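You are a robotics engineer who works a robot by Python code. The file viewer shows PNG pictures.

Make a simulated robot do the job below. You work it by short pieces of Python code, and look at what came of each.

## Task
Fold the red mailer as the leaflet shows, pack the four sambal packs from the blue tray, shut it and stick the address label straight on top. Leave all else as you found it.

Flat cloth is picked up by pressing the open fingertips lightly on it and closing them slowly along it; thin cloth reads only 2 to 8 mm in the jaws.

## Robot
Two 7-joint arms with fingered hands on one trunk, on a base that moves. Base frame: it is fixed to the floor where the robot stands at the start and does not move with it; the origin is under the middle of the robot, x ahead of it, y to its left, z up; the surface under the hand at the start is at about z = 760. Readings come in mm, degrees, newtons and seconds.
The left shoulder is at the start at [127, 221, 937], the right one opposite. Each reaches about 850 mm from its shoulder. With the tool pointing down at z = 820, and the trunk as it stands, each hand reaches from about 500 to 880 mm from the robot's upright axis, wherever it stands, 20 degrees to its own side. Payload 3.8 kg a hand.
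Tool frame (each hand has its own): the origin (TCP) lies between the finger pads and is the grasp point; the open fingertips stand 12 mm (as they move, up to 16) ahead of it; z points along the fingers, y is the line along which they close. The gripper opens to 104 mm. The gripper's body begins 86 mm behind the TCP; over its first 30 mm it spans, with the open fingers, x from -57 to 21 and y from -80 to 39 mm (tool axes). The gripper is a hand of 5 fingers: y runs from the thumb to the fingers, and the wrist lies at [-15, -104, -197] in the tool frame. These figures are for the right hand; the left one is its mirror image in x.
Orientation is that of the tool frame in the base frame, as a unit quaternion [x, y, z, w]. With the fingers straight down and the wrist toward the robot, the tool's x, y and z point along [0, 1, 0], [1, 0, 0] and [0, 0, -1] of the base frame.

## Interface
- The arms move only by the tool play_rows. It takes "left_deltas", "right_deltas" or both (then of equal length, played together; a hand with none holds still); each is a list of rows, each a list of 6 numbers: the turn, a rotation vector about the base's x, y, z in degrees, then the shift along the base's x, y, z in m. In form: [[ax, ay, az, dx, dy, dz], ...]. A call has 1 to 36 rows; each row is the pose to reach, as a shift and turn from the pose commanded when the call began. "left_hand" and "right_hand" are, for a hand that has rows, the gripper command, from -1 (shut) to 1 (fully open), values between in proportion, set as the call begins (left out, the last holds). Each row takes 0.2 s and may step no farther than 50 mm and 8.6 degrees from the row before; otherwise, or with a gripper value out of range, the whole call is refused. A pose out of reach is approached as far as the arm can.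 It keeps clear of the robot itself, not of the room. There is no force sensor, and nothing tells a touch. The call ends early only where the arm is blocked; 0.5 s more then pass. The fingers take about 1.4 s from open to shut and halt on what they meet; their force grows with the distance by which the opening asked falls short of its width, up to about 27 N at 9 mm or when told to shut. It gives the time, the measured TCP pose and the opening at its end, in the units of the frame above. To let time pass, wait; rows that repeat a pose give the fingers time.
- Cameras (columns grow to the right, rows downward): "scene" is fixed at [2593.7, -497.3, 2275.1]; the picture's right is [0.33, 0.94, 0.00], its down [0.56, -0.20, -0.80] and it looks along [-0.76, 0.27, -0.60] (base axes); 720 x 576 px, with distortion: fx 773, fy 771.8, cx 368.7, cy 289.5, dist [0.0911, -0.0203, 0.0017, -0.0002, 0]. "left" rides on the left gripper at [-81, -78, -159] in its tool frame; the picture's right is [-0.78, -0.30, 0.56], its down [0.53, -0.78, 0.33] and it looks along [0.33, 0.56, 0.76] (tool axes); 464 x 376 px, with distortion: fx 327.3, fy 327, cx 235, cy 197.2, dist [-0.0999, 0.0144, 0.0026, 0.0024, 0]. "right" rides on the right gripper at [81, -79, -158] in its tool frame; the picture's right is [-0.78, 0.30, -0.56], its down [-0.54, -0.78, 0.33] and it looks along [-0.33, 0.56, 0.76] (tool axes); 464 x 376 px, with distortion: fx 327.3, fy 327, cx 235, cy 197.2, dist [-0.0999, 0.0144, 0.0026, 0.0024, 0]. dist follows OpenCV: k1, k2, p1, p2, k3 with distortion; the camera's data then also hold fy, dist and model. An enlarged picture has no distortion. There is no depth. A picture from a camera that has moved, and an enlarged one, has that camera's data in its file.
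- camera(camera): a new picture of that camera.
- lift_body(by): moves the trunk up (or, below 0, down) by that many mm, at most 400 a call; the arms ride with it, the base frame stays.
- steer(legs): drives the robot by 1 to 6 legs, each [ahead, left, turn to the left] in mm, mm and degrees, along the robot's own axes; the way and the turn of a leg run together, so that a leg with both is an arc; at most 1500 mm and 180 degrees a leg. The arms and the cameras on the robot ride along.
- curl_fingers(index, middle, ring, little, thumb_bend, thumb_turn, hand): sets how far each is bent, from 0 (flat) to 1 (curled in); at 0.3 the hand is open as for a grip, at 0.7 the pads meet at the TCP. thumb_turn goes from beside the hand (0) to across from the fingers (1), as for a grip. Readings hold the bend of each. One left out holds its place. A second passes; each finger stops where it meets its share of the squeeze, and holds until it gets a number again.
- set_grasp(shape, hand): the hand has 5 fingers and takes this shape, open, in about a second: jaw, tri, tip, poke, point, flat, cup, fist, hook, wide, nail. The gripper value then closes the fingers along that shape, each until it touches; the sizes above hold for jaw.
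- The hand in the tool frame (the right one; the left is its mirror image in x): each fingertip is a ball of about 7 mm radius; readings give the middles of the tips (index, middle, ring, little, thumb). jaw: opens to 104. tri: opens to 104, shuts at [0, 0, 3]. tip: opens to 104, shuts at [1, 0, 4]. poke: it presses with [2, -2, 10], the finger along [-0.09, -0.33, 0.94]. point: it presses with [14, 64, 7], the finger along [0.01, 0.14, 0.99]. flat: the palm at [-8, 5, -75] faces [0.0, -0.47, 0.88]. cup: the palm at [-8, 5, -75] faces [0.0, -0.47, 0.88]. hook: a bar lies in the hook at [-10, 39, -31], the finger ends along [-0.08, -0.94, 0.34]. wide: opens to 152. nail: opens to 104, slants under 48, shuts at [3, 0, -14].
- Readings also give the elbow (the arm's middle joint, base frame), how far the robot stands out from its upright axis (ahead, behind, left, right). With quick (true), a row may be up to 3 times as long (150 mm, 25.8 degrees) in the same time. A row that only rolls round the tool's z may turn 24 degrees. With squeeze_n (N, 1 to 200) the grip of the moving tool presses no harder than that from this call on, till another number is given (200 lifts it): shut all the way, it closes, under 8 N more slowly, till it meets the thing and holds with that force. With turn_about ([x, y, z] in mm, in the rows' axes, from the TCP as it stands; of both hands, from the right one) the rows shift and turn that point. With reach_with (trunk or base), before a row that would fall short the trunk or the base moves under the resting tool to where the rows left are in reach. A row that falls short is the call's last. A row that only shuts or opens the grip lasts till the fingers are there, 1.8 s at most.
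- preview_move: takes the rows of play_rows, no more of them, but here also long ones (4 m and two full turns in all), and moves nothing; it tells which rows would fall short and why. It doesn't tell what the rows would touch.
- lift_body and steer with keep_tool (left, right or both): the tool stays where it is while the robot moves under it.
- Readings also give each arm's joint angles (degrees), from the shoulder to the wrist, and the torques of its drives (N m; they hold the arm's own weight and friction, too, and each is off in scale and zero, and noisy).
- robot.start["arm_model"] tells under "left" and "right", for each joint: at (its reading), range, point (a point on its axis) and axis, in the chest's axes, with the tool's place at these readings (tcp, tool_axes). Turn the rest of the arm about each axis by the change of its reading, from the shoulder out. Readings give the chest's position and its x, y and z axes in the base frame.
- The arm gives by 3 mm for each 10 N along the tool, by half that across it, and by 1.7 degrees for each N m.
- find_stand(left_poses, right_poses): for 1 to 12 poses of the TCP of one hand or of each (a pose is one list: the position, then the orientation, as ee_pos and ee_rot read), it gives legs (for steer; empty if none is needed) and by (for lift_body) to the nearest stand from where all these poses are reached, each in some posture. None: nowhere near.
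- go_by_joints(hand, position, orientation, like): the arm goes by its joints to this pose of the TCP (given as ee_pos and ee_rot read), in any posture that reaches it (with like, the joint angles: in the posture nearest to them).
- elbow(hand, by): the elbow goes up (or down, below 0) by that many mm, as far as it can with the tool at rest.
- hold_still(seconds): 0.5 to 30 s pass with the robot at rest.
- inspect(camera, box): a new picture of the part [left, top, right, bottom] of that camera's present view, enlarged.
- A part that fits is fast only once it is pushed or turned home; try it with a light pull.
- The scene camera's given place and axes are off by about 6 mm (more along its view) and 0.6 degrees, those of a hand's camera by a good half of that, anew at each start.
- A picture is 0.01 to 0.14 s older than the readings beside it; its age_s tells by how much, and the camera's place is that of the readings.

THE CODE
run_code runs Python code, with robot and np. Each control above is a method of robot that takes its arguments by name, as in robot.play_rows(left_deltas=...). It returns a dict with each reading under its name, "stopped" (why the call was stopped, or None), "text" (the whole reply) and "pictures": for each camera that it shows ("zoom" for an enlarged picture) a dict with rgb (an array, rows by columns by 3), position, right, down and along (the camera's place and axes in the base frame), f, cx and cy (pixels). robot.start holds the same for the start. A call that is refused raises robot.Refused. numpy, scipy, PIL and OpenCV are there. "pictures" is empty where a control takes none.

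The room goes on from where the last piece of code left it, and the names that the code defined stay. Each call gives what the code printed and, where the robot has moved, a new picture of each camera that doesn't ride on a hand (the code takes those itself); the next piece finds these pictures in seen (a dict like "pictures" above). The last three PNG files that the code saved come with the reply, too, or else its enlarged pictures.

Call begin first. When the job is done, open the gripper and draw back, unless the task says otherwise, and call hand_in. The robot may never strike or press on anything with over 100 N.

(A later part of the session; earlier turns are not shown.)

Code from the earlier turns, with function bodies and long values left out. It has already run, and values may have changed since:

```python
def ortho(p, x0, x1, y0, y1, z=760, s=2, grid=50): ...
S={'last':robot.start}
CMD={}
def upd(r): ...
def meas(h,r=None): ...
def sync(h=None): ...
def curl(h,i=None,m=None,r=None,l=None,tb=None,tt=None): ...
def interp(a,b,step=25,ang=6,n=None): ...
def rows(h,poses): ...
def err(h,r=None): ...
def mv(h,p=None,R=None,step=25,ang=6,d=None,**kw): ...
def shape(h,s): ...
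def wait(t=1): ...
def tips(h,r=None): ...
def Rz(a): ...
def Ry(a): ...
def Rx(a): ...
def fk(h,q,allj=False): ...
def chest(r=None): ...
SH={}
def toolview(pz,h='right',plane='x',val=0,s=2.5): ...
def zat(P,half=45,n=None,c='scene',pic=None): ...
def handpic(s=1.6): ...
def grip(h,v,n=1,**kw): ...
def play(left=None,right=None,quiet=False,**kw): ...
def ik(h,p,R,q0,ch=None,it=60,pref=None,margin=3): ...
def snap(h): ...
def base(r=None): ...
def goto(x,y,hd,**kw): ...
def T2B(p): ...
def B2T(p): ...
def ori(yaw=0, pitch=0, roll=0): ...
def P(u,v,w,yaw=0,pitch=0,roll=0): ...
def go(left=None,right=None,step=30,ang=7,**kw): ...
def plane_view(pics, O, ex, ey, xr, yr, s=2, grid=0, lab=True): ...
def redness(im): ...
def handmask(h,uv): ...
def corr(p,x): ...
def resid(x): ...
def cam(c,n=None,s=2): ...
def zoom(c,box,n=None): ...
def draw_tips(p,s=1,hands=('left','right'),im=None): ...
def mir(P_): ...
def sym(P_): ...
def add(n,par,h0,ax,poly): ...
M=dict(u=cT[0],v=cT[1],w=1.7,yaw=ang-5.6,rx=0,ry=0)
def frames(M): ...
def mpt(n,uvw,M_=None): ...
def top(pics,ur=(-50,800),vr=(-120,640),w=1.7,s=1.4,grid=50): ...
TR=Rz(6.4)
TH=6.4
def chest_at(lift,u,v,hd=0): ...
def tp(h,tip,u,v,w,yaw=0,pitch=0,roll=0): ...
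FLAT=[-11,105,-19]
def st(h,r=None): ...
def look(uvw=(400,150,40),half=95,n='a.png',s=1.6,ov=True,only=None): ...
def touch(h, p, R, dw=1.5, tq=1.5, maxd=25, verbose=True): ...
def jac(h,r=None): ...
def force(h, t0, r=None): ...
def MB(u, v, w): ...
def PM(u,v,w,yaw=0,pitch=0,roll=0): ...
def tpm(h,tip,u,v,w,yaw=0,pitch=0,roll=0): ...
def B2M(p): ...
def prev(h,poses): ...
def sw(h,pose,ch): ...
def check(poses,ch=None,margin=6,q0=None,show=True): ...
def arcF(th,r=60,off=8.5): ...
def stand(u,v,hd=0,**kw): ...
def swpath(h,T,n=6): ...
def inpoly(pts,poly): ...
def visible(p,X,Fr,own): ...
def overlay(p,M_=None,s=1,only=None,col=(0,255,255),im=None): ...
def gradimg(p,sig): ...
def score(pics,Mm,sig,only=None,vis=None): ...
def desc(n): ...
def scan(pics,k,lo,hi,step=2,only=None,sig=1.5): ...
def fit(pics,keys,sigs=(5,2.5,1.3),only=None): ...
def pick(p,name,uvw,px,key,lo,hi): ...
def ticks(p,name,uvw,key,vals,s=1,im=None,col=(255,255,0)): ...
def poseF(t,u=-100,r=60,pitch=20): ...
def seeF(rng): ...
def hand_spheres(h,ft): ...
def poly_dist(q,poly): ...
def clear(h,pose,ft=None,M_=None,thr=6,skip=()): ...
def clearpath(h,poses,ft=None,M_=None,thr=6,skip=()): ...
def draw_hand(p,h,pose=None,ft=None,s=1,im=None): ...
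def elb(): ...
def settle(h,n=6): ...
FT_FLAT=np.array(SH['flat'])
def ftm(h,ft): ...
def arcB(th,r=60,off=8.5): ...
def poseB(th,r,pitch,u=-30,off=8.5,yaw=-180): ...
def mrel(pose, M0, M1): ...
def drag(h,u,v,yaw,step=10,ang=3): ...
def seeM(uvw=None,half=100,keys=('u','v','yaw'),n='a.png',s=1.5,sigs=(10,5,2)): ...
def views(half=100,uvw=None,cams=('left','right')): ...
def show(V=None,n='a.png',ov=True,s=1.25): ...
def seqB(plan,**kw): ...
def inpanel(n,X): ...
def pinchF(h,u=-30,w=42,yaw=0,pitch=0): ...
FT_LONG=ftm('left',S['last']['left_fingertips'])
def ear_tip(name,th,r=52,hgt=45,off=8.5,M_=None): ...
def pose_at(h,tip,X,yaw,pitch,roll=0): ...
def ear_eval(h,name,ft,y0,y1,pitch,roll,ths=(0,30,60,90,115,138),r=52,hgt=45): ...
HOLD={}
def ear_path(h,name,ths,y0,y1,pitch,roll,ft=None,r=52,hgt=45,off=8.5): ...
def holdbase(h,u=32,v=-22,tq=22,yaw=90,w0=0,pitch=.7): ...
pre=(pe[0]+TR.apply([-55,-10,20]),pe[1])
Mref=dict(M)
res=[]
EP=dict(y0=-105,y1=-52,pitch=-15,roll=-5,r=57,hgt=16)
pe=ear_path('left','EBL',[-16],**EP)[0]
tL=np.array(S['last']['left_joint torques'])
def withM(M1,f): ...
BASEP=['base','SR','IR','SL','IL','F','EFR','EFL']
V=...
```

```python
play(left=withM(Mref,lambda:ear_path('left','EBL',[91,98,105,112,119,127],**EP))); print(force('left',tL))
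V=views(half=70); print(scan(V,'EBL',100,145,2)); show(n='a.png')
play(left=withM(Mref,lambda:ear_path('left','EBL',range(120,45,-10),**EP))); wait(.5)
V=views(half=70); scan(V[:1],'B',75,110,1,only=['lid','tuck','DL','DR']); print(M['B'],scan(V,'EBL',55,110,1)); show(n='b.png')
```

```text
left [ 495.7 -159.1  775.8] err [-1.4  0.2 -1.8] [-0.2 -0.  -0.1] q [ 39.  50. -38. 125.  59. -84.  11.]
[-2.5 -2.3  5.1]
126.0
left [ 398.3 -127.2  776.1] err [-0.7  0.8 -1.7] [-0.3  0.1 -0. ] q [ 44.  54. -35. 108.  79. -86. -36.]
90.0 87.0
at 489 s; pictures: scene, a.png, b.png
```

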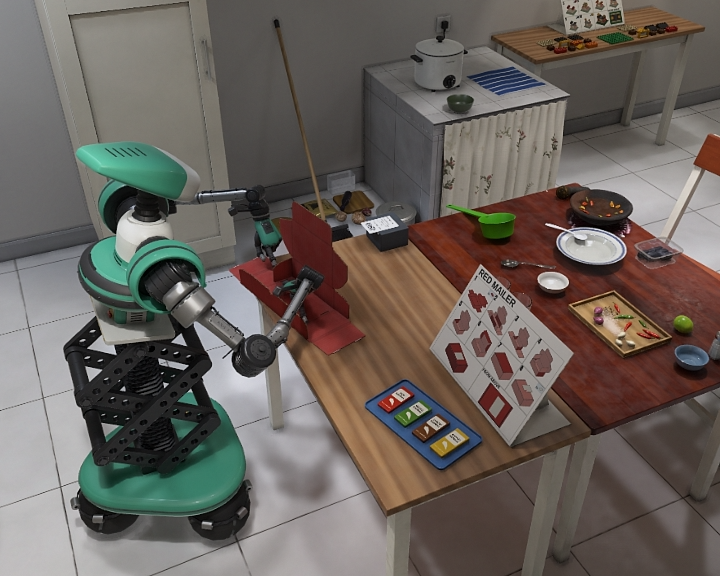

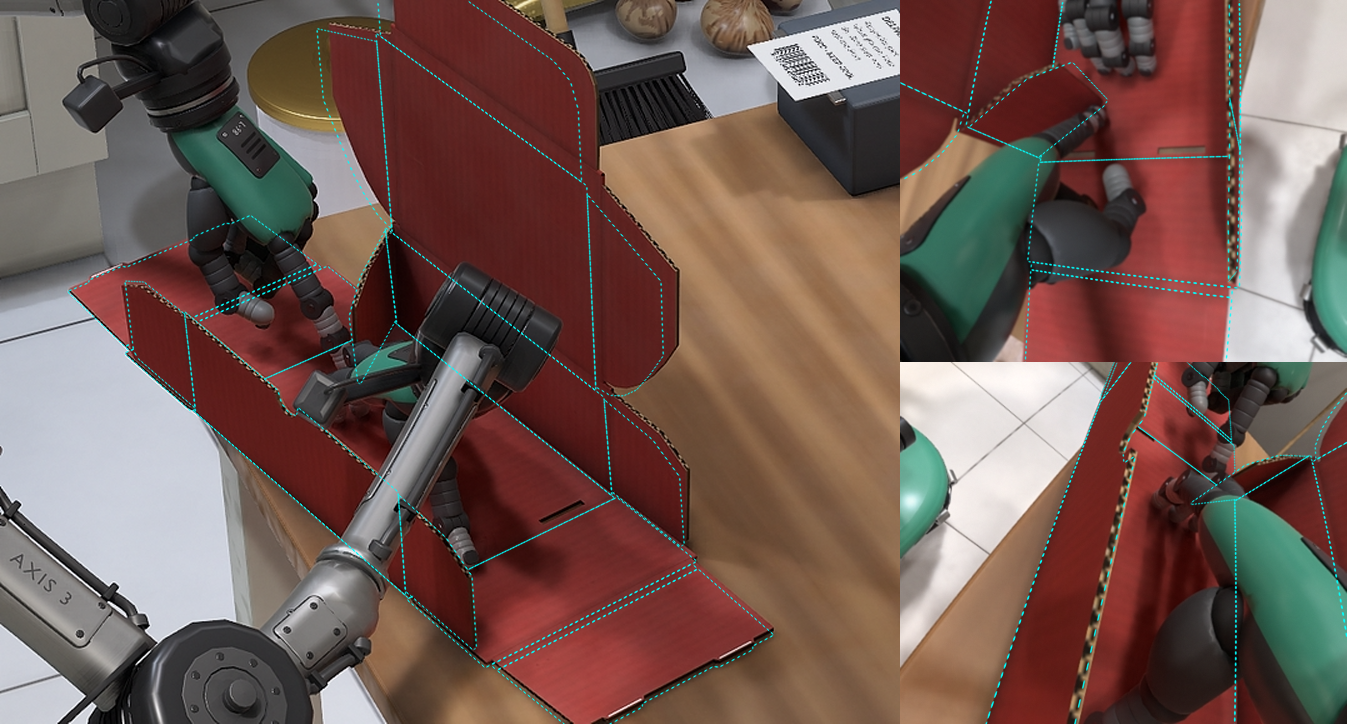

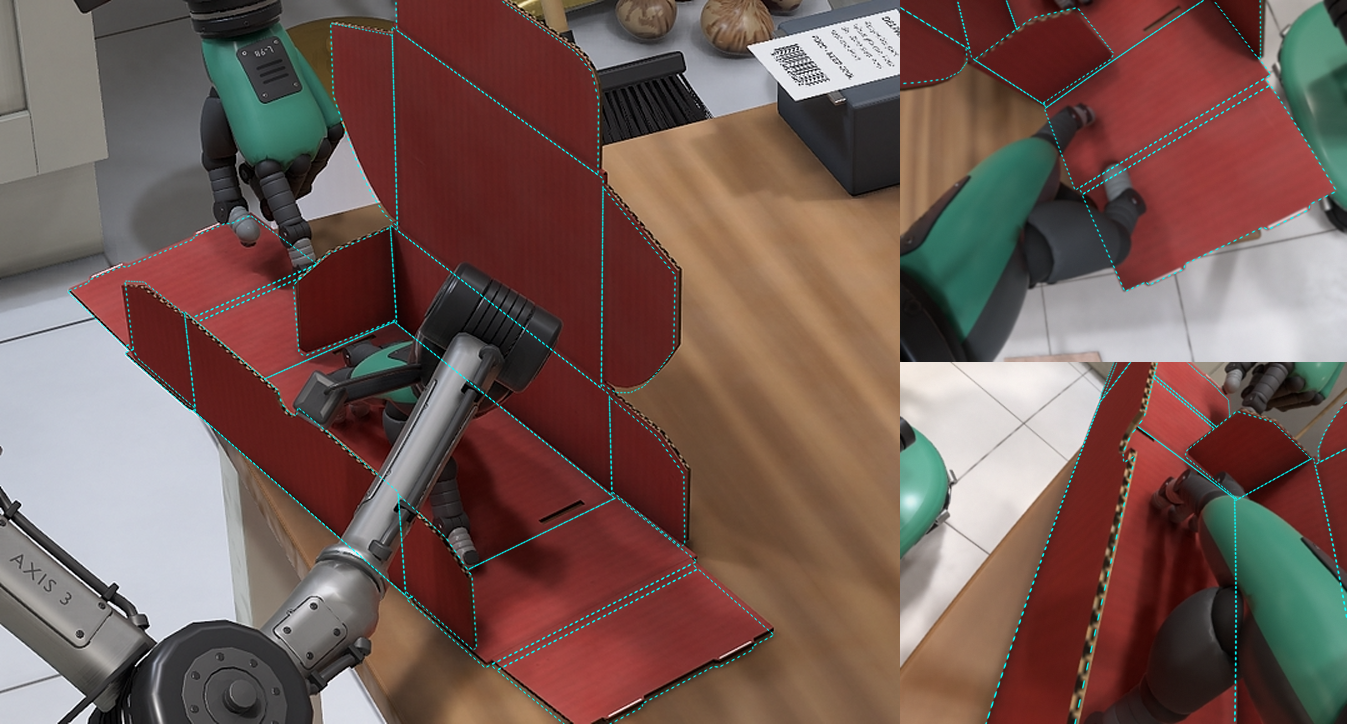

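```python
M['EBL']=87;M['B']=90
mv('left',d=TR.apply([-30,-20,120]),quiet=True)
mv('right',d=[0,0,32],step=6,quiet=True)
stand(235,-470,0,keep_tool='right'); elb()
V=views(half=80); fit(V,['u','v','yaw','F'],sigs=(3,1.5),only=BASEP)
def ear_search(h,name,Y0,Y1,PI=(-8,-15,-22),RO=(0,-15,15),top=6):
    res=[]
    for y0 in Y0:
      for y1 in Y1:
        for pitch in PI:
          for roll in RO:
            worst=(25,); sws=[]
            for th in(-14,30,60,90,110,128):
                ps_=pose_at(h,FT_LONG[0],ear_tip(name,th,57,16),y0+(y1-y0)*max(th,0)/138,pitch,roll); c=clear(h,ps_,ftm(h,FT_LONG),{**M,name:max(th,0)},thr=25); sws.append(sw(h,ps_,chest()))
                if c.get('index/'+name,0)<-.5: c['x']=c['index/'+name]*5+20
                c={k:v for k,v in c.items() if not k.startswith('index/') or k[6:] not in(name,'base','table','SL','SR','PL','PR','IL','IR')}
                if c and min(c.values())<worst[0]: worst=(min(c.values()),th,min(c,key=c.get))
            res.append((worst,y0,y1,pitch,roll,round(min(sws)),round(max(sws))))
    res=[r for r in res if r[-2]>275 and r[-1]<590]
    res.sort(key=lambda x:-x[0][0]); print(*res[:top],sep='\n')
ear_search('left','EFL',(-45,-60,-75),(-90,-105,-120))
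```

```text
base None [686.7, -642.1, 96.8] [626.0, 380.0, 550.0, 419.0]
stand [ 236.9 -471.7] 0.3999999999999915
elbows [-238.3 -285.9  222.3] [ 570.4 -181.9  168.4]
{'u': 269.2, 'v': 89.8, 'yaw': 14.0, 'F': 87.8}
((16.7, 90, 'index/EBL'), -75, -90, -22, 15, 277, 392)
((16.7, 90, 'index/EBL'), -75, -105, -22, 15, 277, 418)
((16.0, 110, 'index/EBL'), -45, -90, -22, 0, 276, 443)
((16.0, 110, 'index/EBL'), -60, -90, -8, 0, 277, 435)
((15.7, 110, 'index/EBL'), -60, -90, -15, 0, 285, 439)
((15.2, 110, 'index/EBL'), -60, -90, -22, 0, 299, 446)
at 495 s; pictures: scene, 575_zoom.png
```

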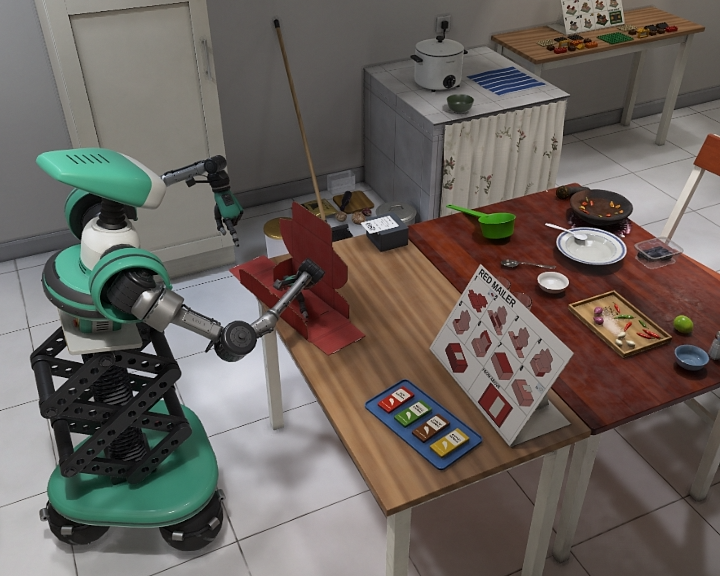

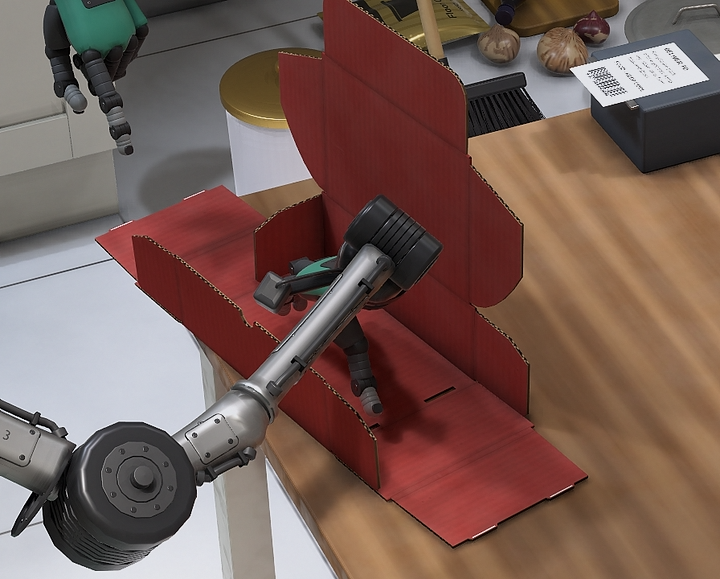

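```python
def rehold(h,u=36,v=-15,tq=22,yaw=85):
    sg=1 if h=='right' else -1
    go(**{h:PM(sg*u,v,12,sg*yaw,.7)},step=10,quiet=True); HOLD[h]=touch(h,*PM(sg*u,v,0,sg*yaw,.7),dw=2.5,tq=tq,maxd=32,verbose=False); print('hold',force(h,HOLD[h]))
rehold('right')
def do_ear(h,name,EP,over=127,pre_d=(0,0,110)):
    Mr=dict(M); wall=name[1]
    pe=ear_path(h,name,[-16],**EP)[0]; pre=(pe[0]+TR.apply(pre_d),pe[1])
    c=clearpath(h,interp(CMD[h],pre,15)+interp(pre,pe,8),thr=5); print('approach',c,swpath(h,pre))
    assert not c or min(c.values())>0
    go(**{h:pre},quiet=True); go(**{h:pe},step=15,quiet=True); t0=np.array(S['last'][h+'_joint torques'])
    for ths in([-8,0,8,16,24,32,40],[48,56,64,72,80,88]):
        play(**{h:withM(Mr,lambda:ear_path(h,name,ths,**EP))},quiet=True); F=force(h,t0); e=err(h); print(ths[-1],F,e[1])
        if np.linalg.norm(F[:2])>5.5:
            views(half=70); show(); raise RuntimeError('ear resists')
    play(**{h:withM(Mr,lambda:ear_path(h,name,list(range(96,over-3,8))+[over],**EP))},quiet=True); print(force(h,t0))
    V=views(half=70); print('max',scan(V,name,100,145,2)); show(n='a.png')
    play(**{h:withM(Mr,lambda:ear_path(h,name,range(120,45,-10),**EP))},quiet=True); wait(.5)
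    V=views(half=70); M[name]=86; fit(V,['u','v','yaw'],sigs=(3,1.5),only=BASEP); print('rest',scan(V,name,55,110,1)); show(n='b.png')
do_ear('left','EFL',dict(y0=-62,y1=-95,pitch=-17,roll=0,r=57,hgt=16))
```

```text
hold [ 3.1 -1.5 25.3]
approach {} [392, 372, 353, 334, 316, 298, 282]
40 [-0.3 -1.3 -2.7] [ 0.2  0.2 -0.2]
88 [-2.1  0.4 -5.4] [0.1 0.1 0.3]
[-2.5  1.  -7. ]
max 128.0
{'u': 270.1, 'v': 89.8, 'yaw': 13.9}
rest 86.0
at 513 s; pictures: scene, a.png, b.png
```

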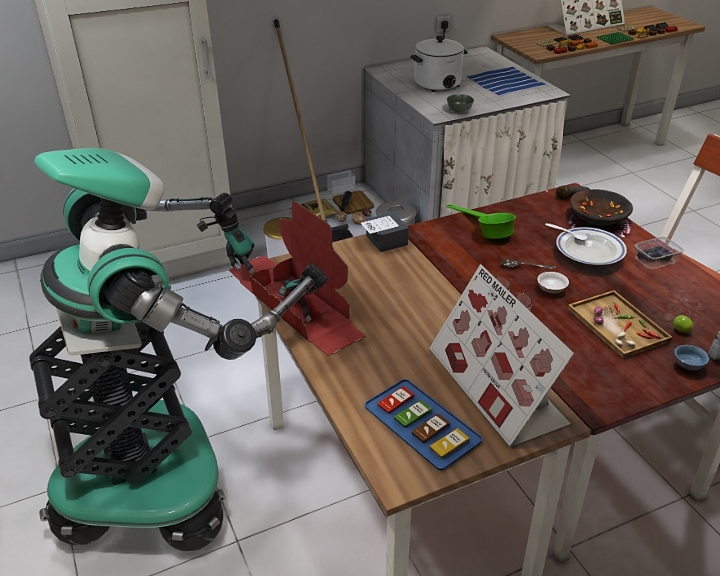

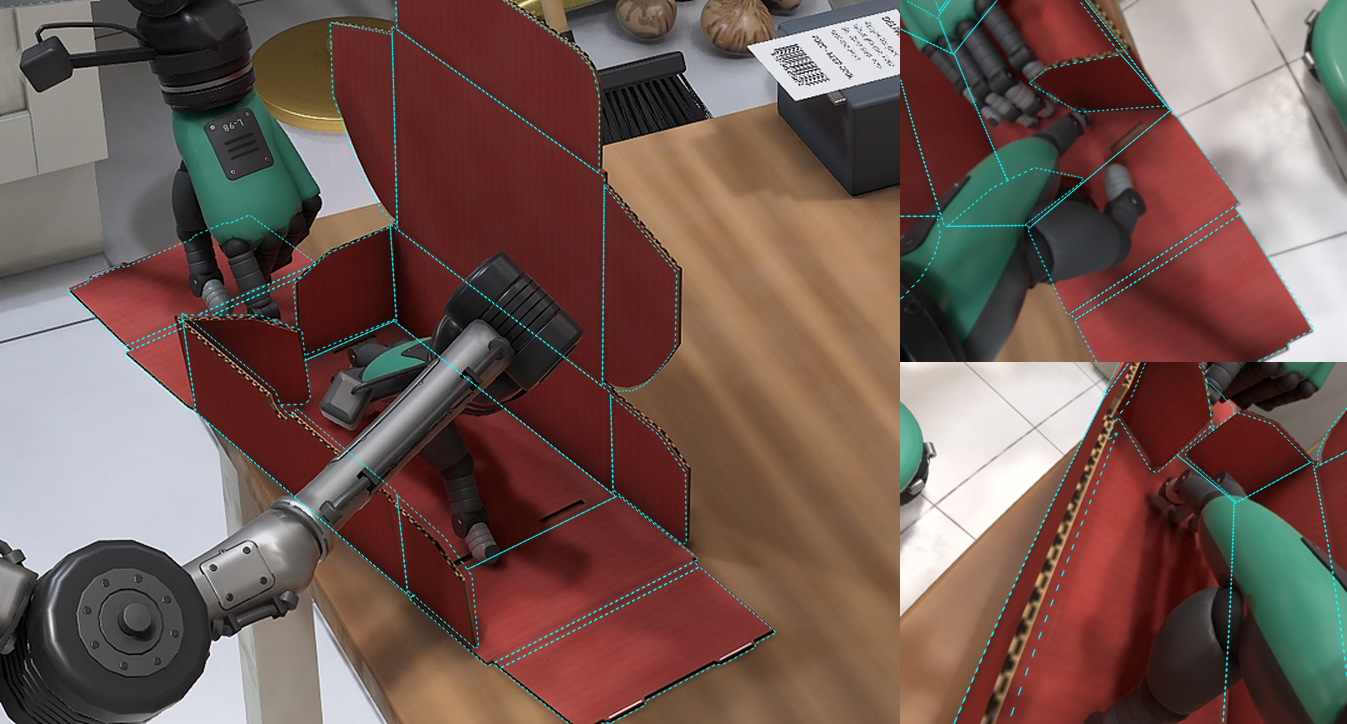

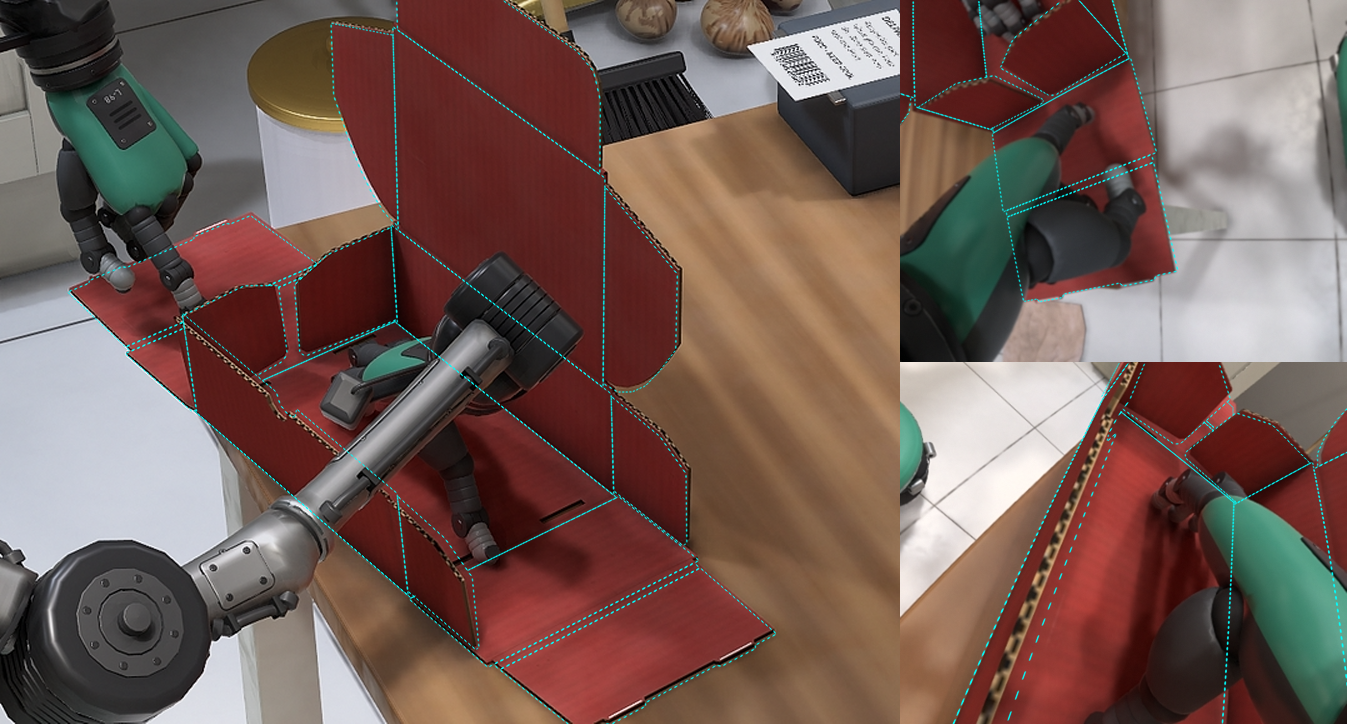

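```python
mv('left',d=[0,0,150],quiet=True); mv('right',d=[0,0,30],step=8,quiet=True); mv('right',d=TR.apply([0,-10,130]),quiet=True)
go(left=PM(-200,-60,190,-65,0),right=PM(190,-70,200,70,0))
shape('left','wide'); shape('right','point'); settle('right'); curl('right',i=0.0); settle('right')
grip('left',0.7,2); settle('left')
print(clear('left',meas('left'),thr=30),clear('right',meas('right'),thr=30))
stand(350,-365,12,keep_tool='both'); elb()
V=views(half=80); fit(V,['u','v','yaw','F','B'],sigs=(3,1.5)); show()
ear_search('right','EBR',(95,105),(50,65))
```

```text
left [ 491.2 -207.7  952.4] err [ 0.8 -1.6  2.4] [-0.2  0.1 -0. ] q [ 57.  51. -26. 126.  78. -88.   4.]
right [857.8 -78.9 960.7] err [-1.8  1.1  0.7] [ 0.  0. -0.] q [  71.   47.  -30.   87.   96. -101.  -50.]
right [0.29, 1.0, 1.0, 1.0, 0.99, 0.87] [[13.6, 63.1, 0.3], [-8.8, -7.2, -57.8], [-25.1, -9.8, -63.2], [-37.2, -9.6, -66.7], [18.6, 31.6, -26.6]]
right [0.01, 1.0, 1.0, 1.0, 0.99, 0.87] [[12.7, 96.2, -25.8], [-8.8, -7.2, -57.8], [-25.1, -9.8, -63.2], [-37.2, -9.6, -66.7], [18.6, 31.6, -26.6]]
left [0.23, 0.23, 0.21, 0.14, 0.0, 1.0] [[-6.5, 71.3, -4.7], [11.4, 72.6, -4.4], [27.8, 73.4, -7.5], [42.6, 68.5, -27.5], [-0.9, -71.6, -4.5]]
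{} {}
base None [782.8, -524.3, 108.7] [471.0, 368.0, 561.0, 577.0]
stand [ 345.6 -365.4] 12.299999999999997
elbows [-156.3 -310.3  223.4] [ 808.  -122.1  267.2]
{'u': 269.2, 'v': 90.5, 'yaw': 13.9, 'F': 82.6, 'B': 89.8}
((25,), 95, 50, -15, 0, 368, 557)
((25,), 95, 50, -15, -15, 322, 503)
((25,), 95, 50, -22, -15, 331, 488)
((25,), 95, 65, -15, -15, 349, 503)
((25,), 95, 65, -22, -15, 351, 488)
((25,), 105, 50, -15, 0, 369, 579)
at 534 s; pictures: scene, a.png
```

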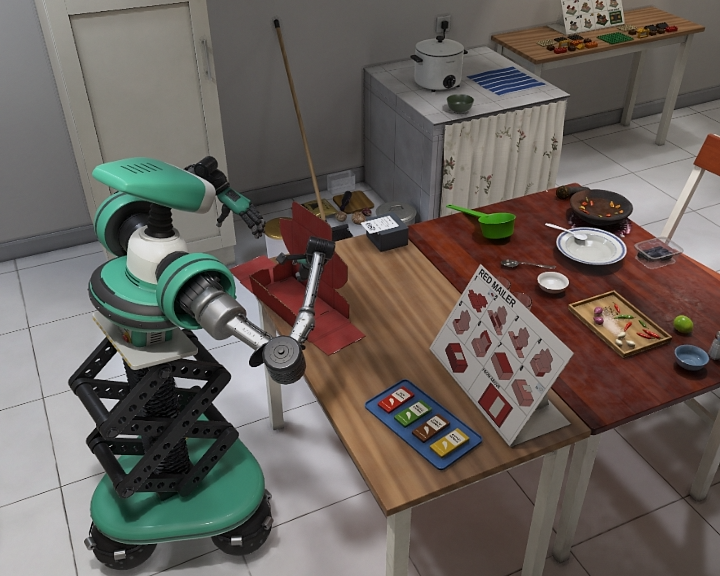

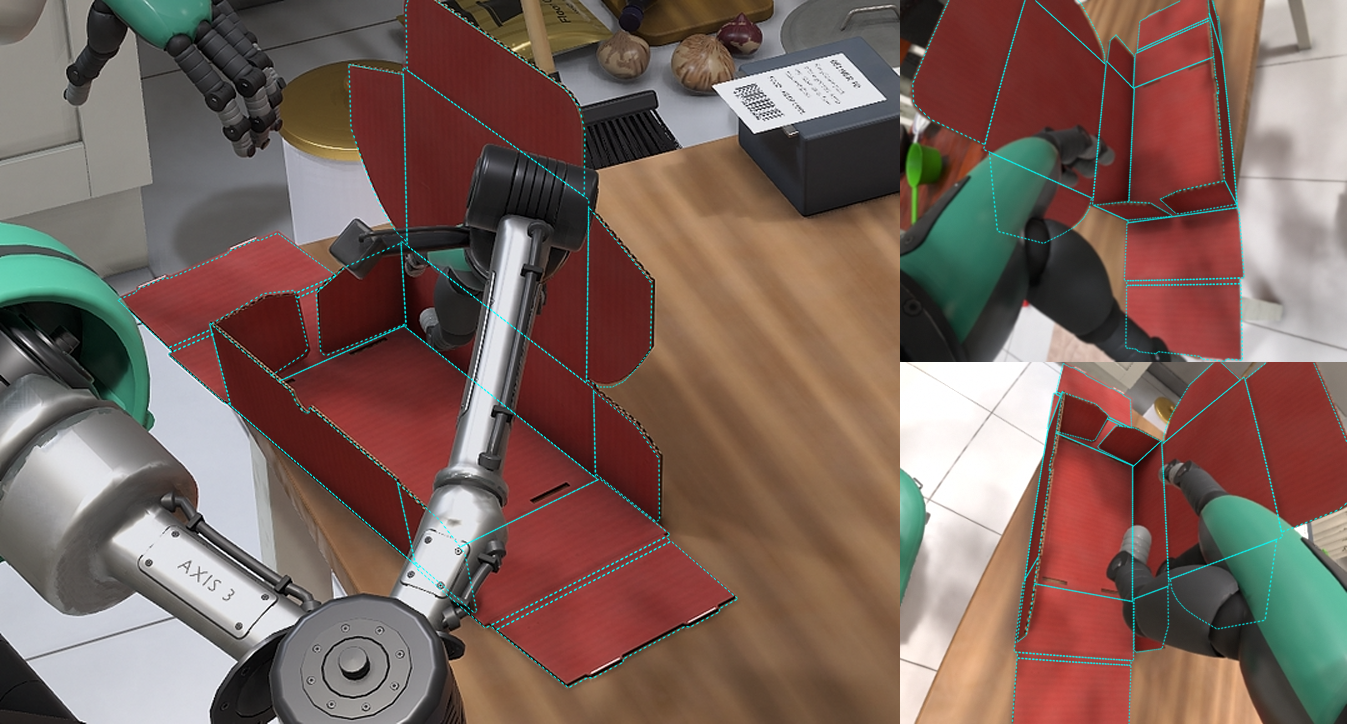

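```python
EPR=dict(y0=100,y1=52,pitch=-15,roll=-8,r=57,hgt=16)
print(ear_eval('right','EBR',FT_LONG,100,52,-15,-8,ths=(0,30,60,90,115,128),r=57,hgt=16))
w1=PM(320,0,150,85,-5); print(clearpath('right',interp(CMD['right'],w1,15),thr=15)); go(right=w1)
holdbase('left',u=24,v=-14,yaw=85,w0=10)
do_ear('right','EBR',EPR,pre_d=tuple(Rz(M['yaw']).apply([60,-8,35]))); elb()
```

```text
(8.1, 30, 'index/SR')
{}
right [957.3  33.  909.4] err [ 1.1  1.6 -0.6] [-0.3  0.3 -0.1] q [ 52.  65. -21.  96. 103. -99. -63.]
hold clear {}
left cmd [249.3  71.1  -7.5] err [-1.7  1.3 12.4] [ 0.7 -0.4  0.1] tipw [11.1 11.7 14.3 34.3  9.6] tq [ 2.8  4.7 -1.2  0.  -1.  -0.7 -0.2]
[-1.4 -3.1 22.3]
approach {} [462, 475, 489, 504, 518, 533, 549]
40 [-1.   0.3  2.1] [-0.1  0.1 -0.3]
88 [ 0.7 -1.7  7.2] [-0.1  0.1 -0.4]
[ 2.3 -3.8  7.5]
max 130.0
{'u': 268.0, 'v': 90.2, 'yaw': 14.0}
rest 80.0
elbows [ -51.2 -205.8  128.5] [752.1 -84.2 194.8]
at 556 s; pictures: scene, a.png, b.png
```

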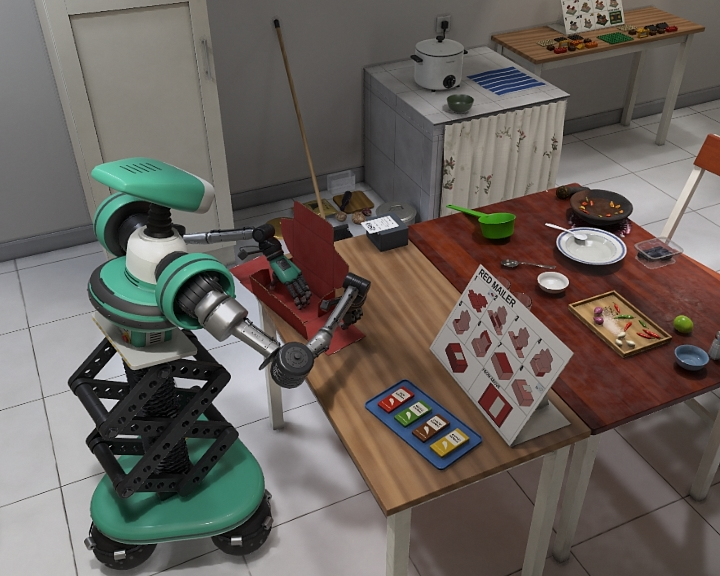

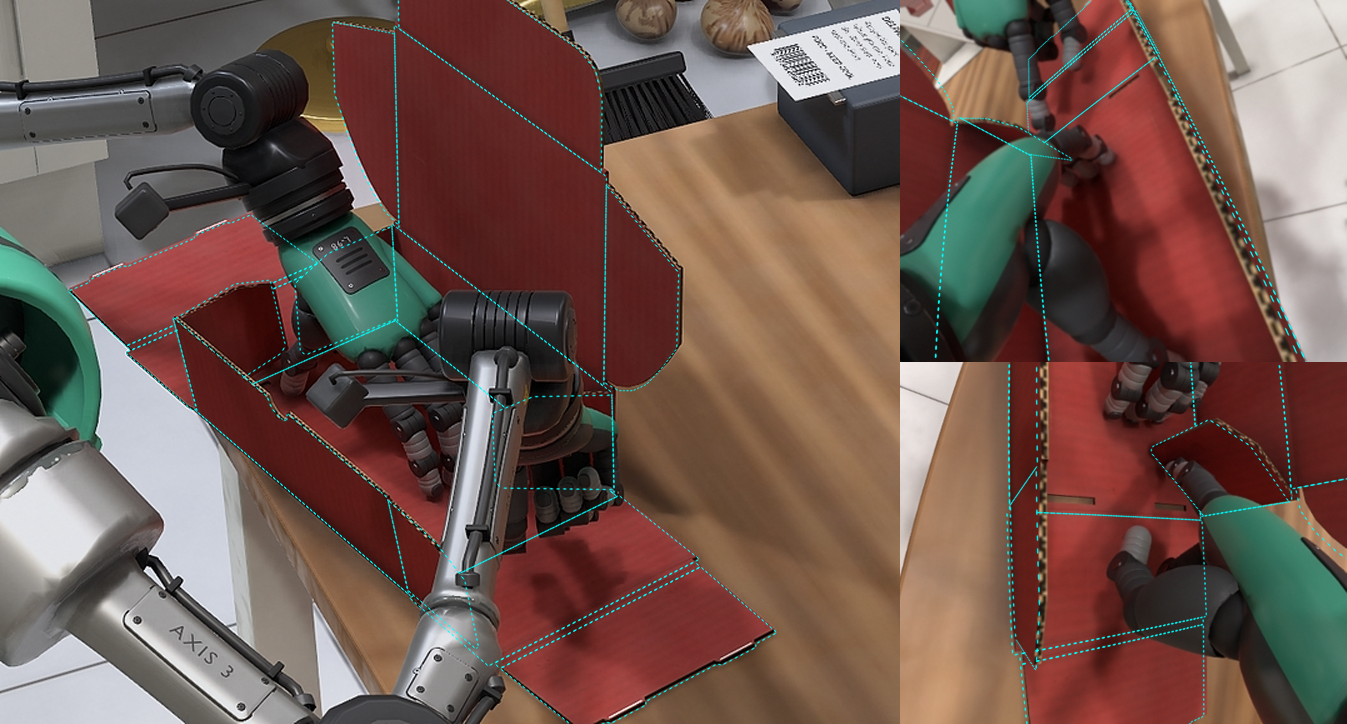

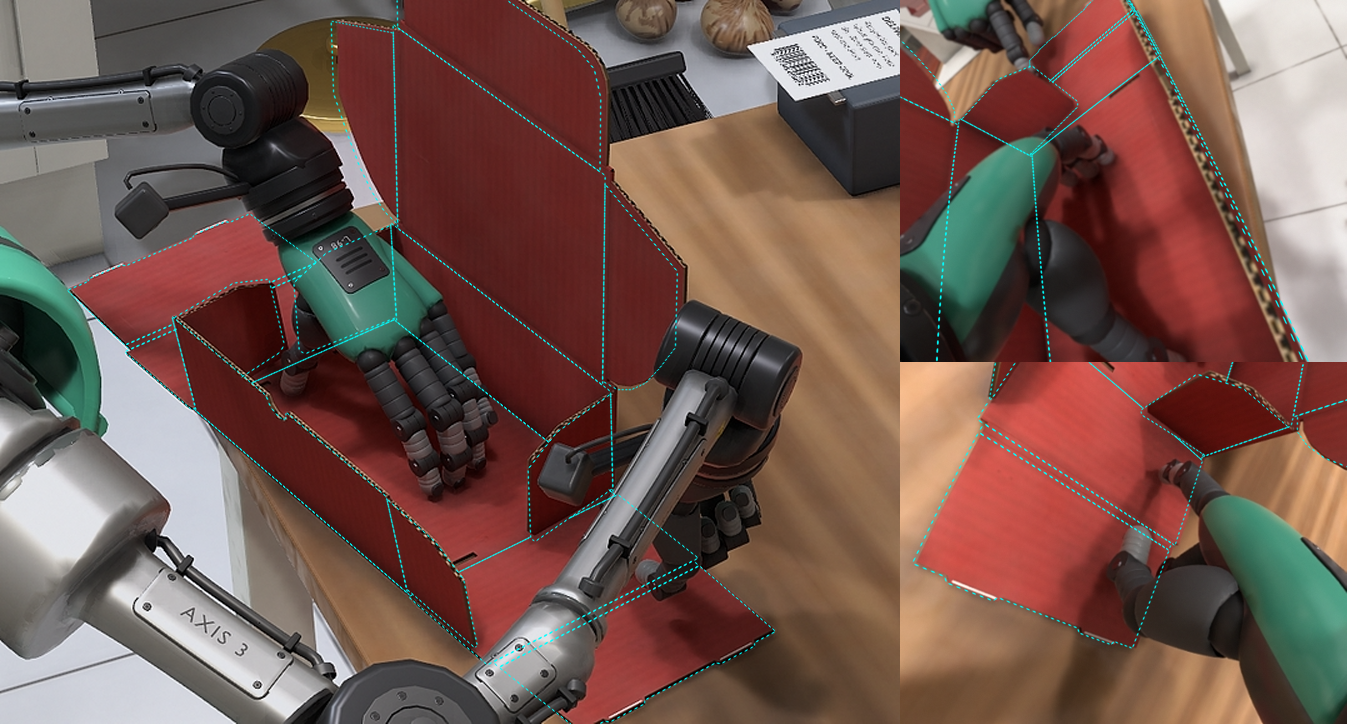

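```python
M['B']=88
play(right=ear_path('right','EBR',list(range(60,131,10))+[135],**EPR)+ear_path('right','EBR',range(125,45,-10),**EPR),quiet=True); wait(.5)
V=views(half=70); print('rest',scan(V,'EBR',55,110,1))
mv('right',d=Rz(M['yaw']+TH).apply([40,-20,110]),quiet=True)
ear_search('right','EFR',(55,65,75),(90,105))
```

```text
rest 85.0
((19.1, 90, 'index/EBR'), 55, 90, -8, 0, 283, 409)
((19.1, 90, 'index/EBR'), 55, 90, -15, 0, 278, 401)
((19.1, 90, 'index/EBR'), 55, 90, -22, 0, 278, 397)
((19.1, 90, 'index/EBR'), 65, 90, -8, 0, 311, 411)
((18.9, 110, 'index/EBR'), 65, 90, -15, 0, 302, 403)
((18.7, 110, 'index/EBR'), 65, 90, -22, 0, 299, 399)
at 562 s; pictures: scene, 646_zoom.png
```

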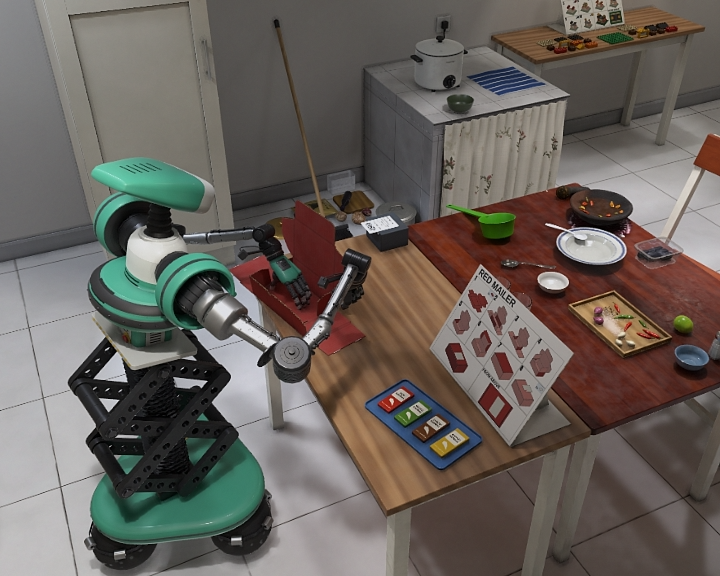

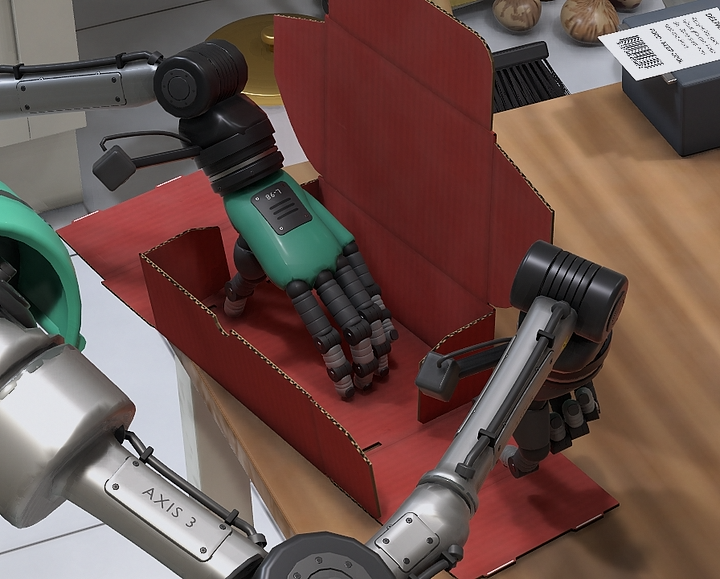

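```python
M['F']=86
do_ear('right','EFR',dict(y0=66,y1=93,pitch=-15,roll=0,r=57,hgt=16),over=132,pre_d=(10,0,95)); elb()
```

```text
approach {} [416, 395, 374, 353, 332, 312, 291]
40 [ 1.   0.4 -5.2] [0.1 0.  0.2]
88 [ 1.7  0.8 -7.4] [ 0.2 -0.2 -0. ]
[ 1.9  1.2 -8.9]
max 130.0
{'u': 265.0, 'v': 87.8, 'yaw': 14.3}
rest 85.0
elbows [ -53.8 -202.8  127.4] [ 802.  -128.2  235.2]
at 573 s; pictures: scene, a.png, b.png
```

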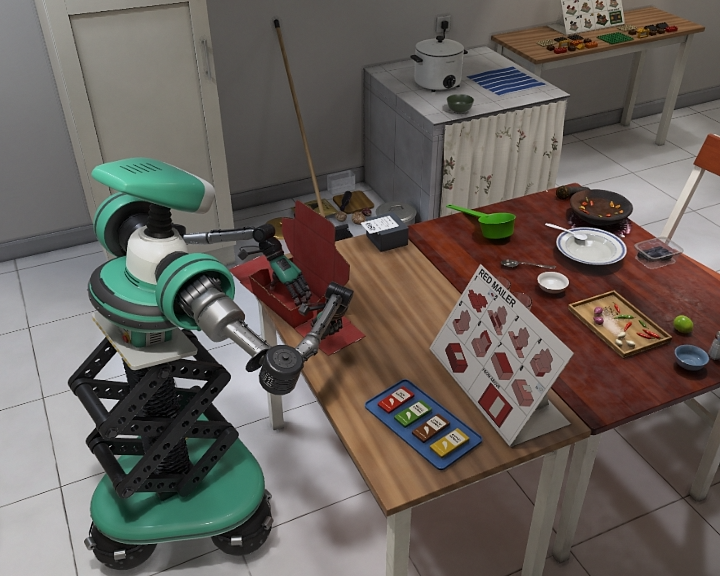

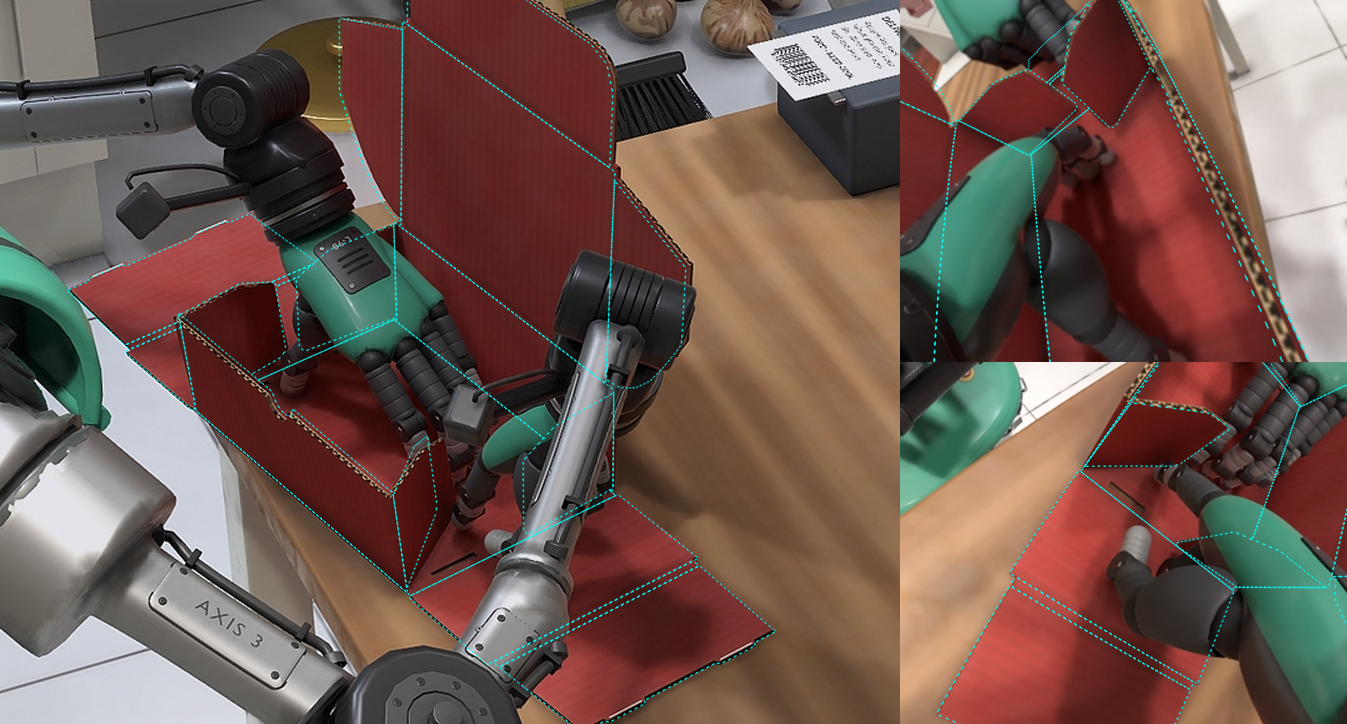

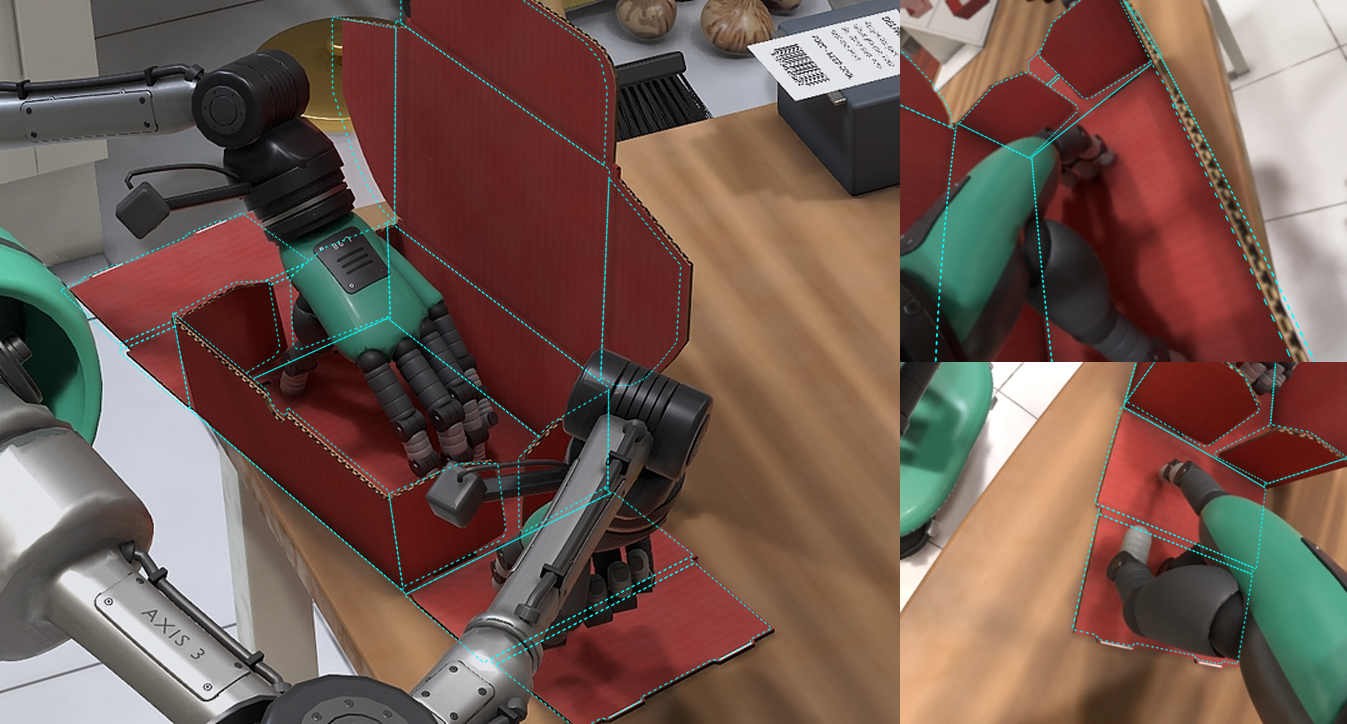

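```python
M.update(u=269,v=90,yaw=14)
mv('right',d=[0,0,140],quiet=True); mv('left',d=[0,0,30],step=8,quiet=True); mv('left',d=TR.apply([0,-10,130]),quiet=True)
go(left=PM(-230,-40,200,-70,0),right=PM(150,-70,190,55,0),quiet=True)
shape('right','jaw'); shape('left','flat'); grip('right',0.3,2); settle('right')
stand(300,-440,0,keep_tool='both'); elb()
V=views(half=80); fit(V,['u','v','yaw','F','B'],sigs=(3,1.5))
pinchF('right',u=30)
drag('right',290,90,34); V=views(half=85); fit(V,['u','v','yaw','F','B'],sigs=(5,2.5,1.5)); show(); elb()
```

```text
right [0.44, 0.44, 0.44, 0.44, 0.46, 0.99] [[5.6, 40.9, 3.4], [-10.4, 41.2, 3.8], [-27.4, 41.5, 1.1], [-42.8, 43.4, -12.6], [-0.1, -41.2, 3.7]]
base None [746.5, -606.1, 95.9] [565.0, 362.0, 573.0, 496.0]
stand [ 300.4 -442.6] -0.5
elbows [-192.6 -297.5  246.6] [ 717.7 -176.4  216.9]
{'u': 268.9, 'v': 89.8, 'yaw': 14.0, 'F': 84.1, 'B': 87.3}
{}
[[7.2, 1.6, 4.3], [-12.7, 2.0, 3.4], [-27.6, 1.3, 1.0], [-42.7, 2.4, -11.5], [0.8, -10.2, 1.9]]
right [ 746.9 -114.6  804. ] err [-0.4 -0.1  0.5] [-0.   0.   0.1] q [ 58.  44. -58. 121.  44. -72.  32.]
{'u': 297.4, 'v': 99.2, 'yaw': 25.4, 'F': 89.7, 'B': 87.1}
elbows [-192.9 -298.4  248.2] [ 705.3 -190.3  177.2]
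at 600 s; pictures: scene, a.png
```

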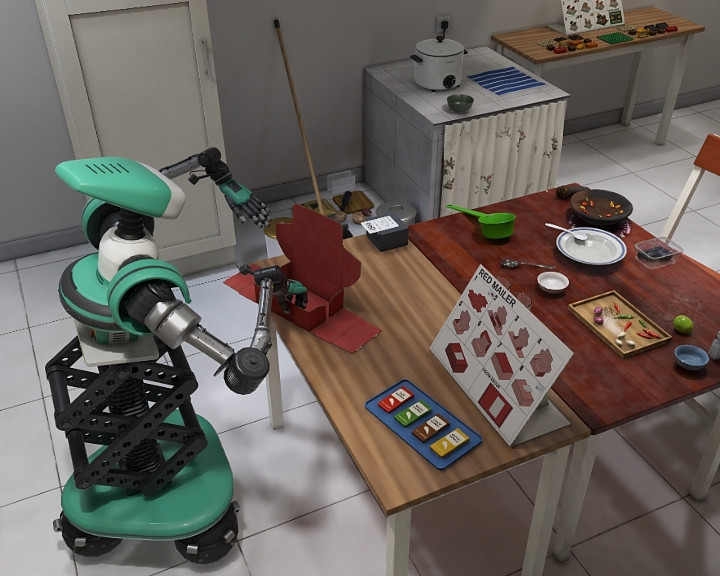

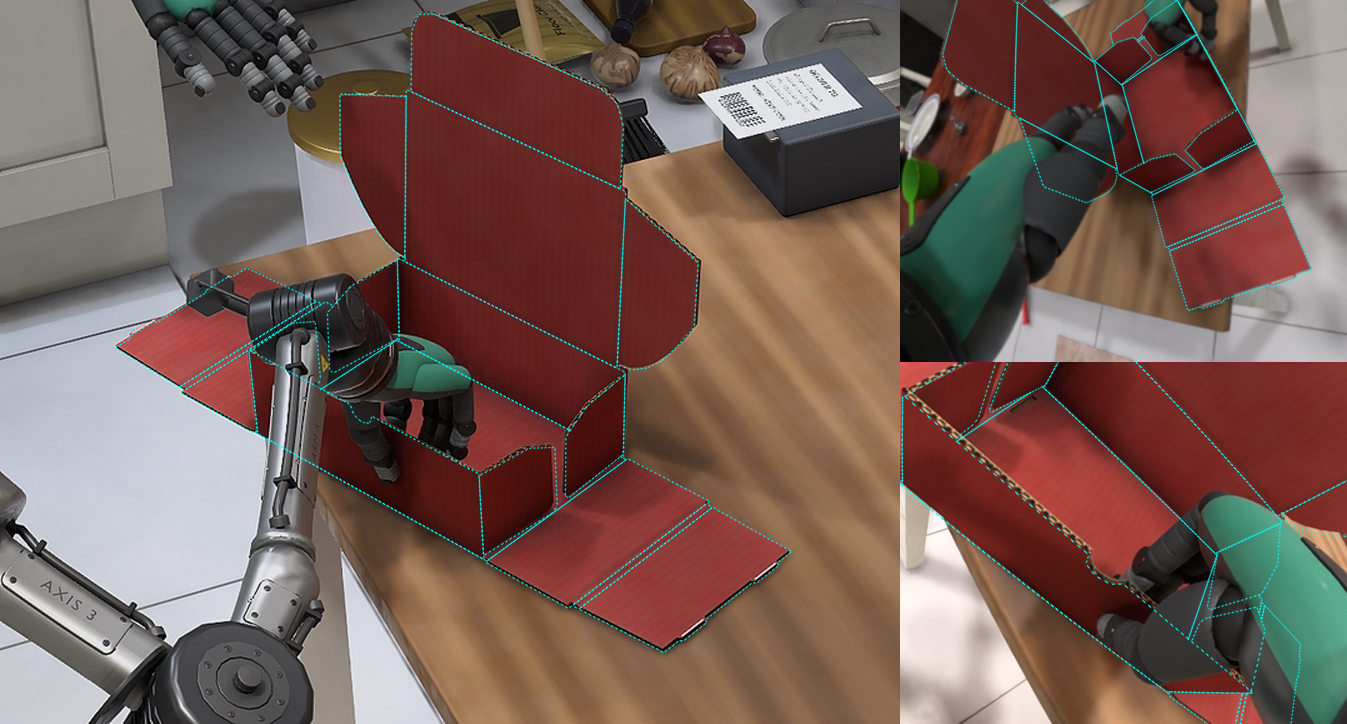

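```python
drag('right',300,94,41)
mv('right',d=[0,0,-1.5],quiet=True); grip('right',0.3,1); wait(.5); mv('right',d=[0,0,110],quiet=True); grip('right',1,1)
V=views(half=85); fit(V,['u','v','yaw','F','B'],sigs=(5,2.5,1.5)); show()
FT_JAW=np.array(SH['jaw'])
def side_state(sd,S_,phi): return {'S'+sd:S_,'P'+sd:phi/2,'I'+sd:phi/2}
def side_tip(sd,S_,phi,r=45,v=0,off=8.5):
    s=1 if sd=='R' else -1
    return mpt('I'+sd,(s*(204+r),v,-off),{**M,**side_state(sd,S_,phi)})
for yaw in (55,70,85):
  for u,v in((45,-12),(50,-20),(40,-20)):
    hp=PM(u,v,12,yaw,.7); c={}
    for phi in (90,120,150):
        for k,x in clear('right',hp,FT_JAW,{**M,**side_state('L',90,phi)},thr=22,skip=('base','table')).items(): c[k]=min(x,c.get(k,99))
    print(yaw,u,v,c,round(sw('right',hp,chest())))
plan1=[(-7,0,38),(0,0,38),(10,6,36),(25,16,30),(45,24,22),(70,26,15),(90,28,10),(90,60,0)]
for S_,phi,pt in plan1:
    ps_=pose_at('left',FLAT,side_tip('L',S_,phi,45,-8),-90,pt); print(S_,phi,clear('left',ps_,ftm('left',FT_FLAT),{**M,**side_state('L',max(S_,0),phi)},thr=10),round(sw('left',ps_,chest())),B2T(ps_[0]+ps_[1].apply([15,-104,-197])))
```

```text
right [760.3 -98.8 805.1] err [-0.4  1.6  1.6] [0.4 0.3 0. ] q [ 61.  47. -58. 115.  60. -64.   9.]
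{'u': 300.8, 'v': 93.7, 'yaw': 40.1, 'F': 90.5, 'B': 87.6}
55 45 -12 {'thumb/F': 19.4, 'little/B': 17.0, 'thumb/SR': 16.7, 'thumb/EFR': 15.1} 524
55 50 -20 {'thumb/F': 11.4, 'thumb/SR': 12.0, 'thumb/EFR': 9.5} 520
55 40 -20 {'thumb/F': 11.4, 'thumb/SR': 21.5, 'thumb/EFR': 19.4} 515
70 45 -12 {'thumb/SR': 10.0, 'thumb/EFR': 9.0} 551
70 50 -20 {'thumb/SR': 5.5, 'thumb/EFR': 3.3} 547
70 40 -20 {'thumb/SR': 14.6, 'thumb/EFR': 13.3} 542
85 45 -12 {'thumb/SR': 7.0, 'thumb/EFR': 6.6, 'thumb/EBR': 19.1} 576
85 50 -20 {'thumb/SR': 2.8, 'thumb/EFR': 1.0} 571
85 40 -20 {'thumb/SR': 11.5, 'thumb/EFR': 10.9, 'middle/IL': 18.1} 566
-7 0 {} 398 [ -95.4 -245.   -11. ]
0 0 {'middle/IL': -1.7, 'index/IL': 0.1, 'little/IL': 4.4, 'ring/IL': -1.2} 385 [ -97.  -246.3    4.8]
10 6 {'middle/IL': 0.1, 'index/IL': 4.2, 'ring/IL': 3.0} 355 [ -95.9 -245.5   42.2]
25 16 {'middle/IL': 0.1, 'index/IL': 7.1, 'ring/IL': 5.9} 300 [ -83.1 -234.6  111.3]
45 24 {'middle/IL': 0.2, 'index/IL': 9.4, 'ring/IL': 8.3} 247 [ -50.5 -207.2  188.7]
70 26 {'middle/IL': 0.3, 'ring/IL': 9.8} 230 [  -1.2 -165.7  245.8]
90 28 {'middle/IL': 0.4} 246 [  43.1 -128.4  269.7]
90 60 {'middle/IL': 0.6, 'index/IL': 9.5, 'ring/IL': 9.4} 271 [ 81.7 -96.  294.3]
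at 611 s; pictures: scene, a.png
```

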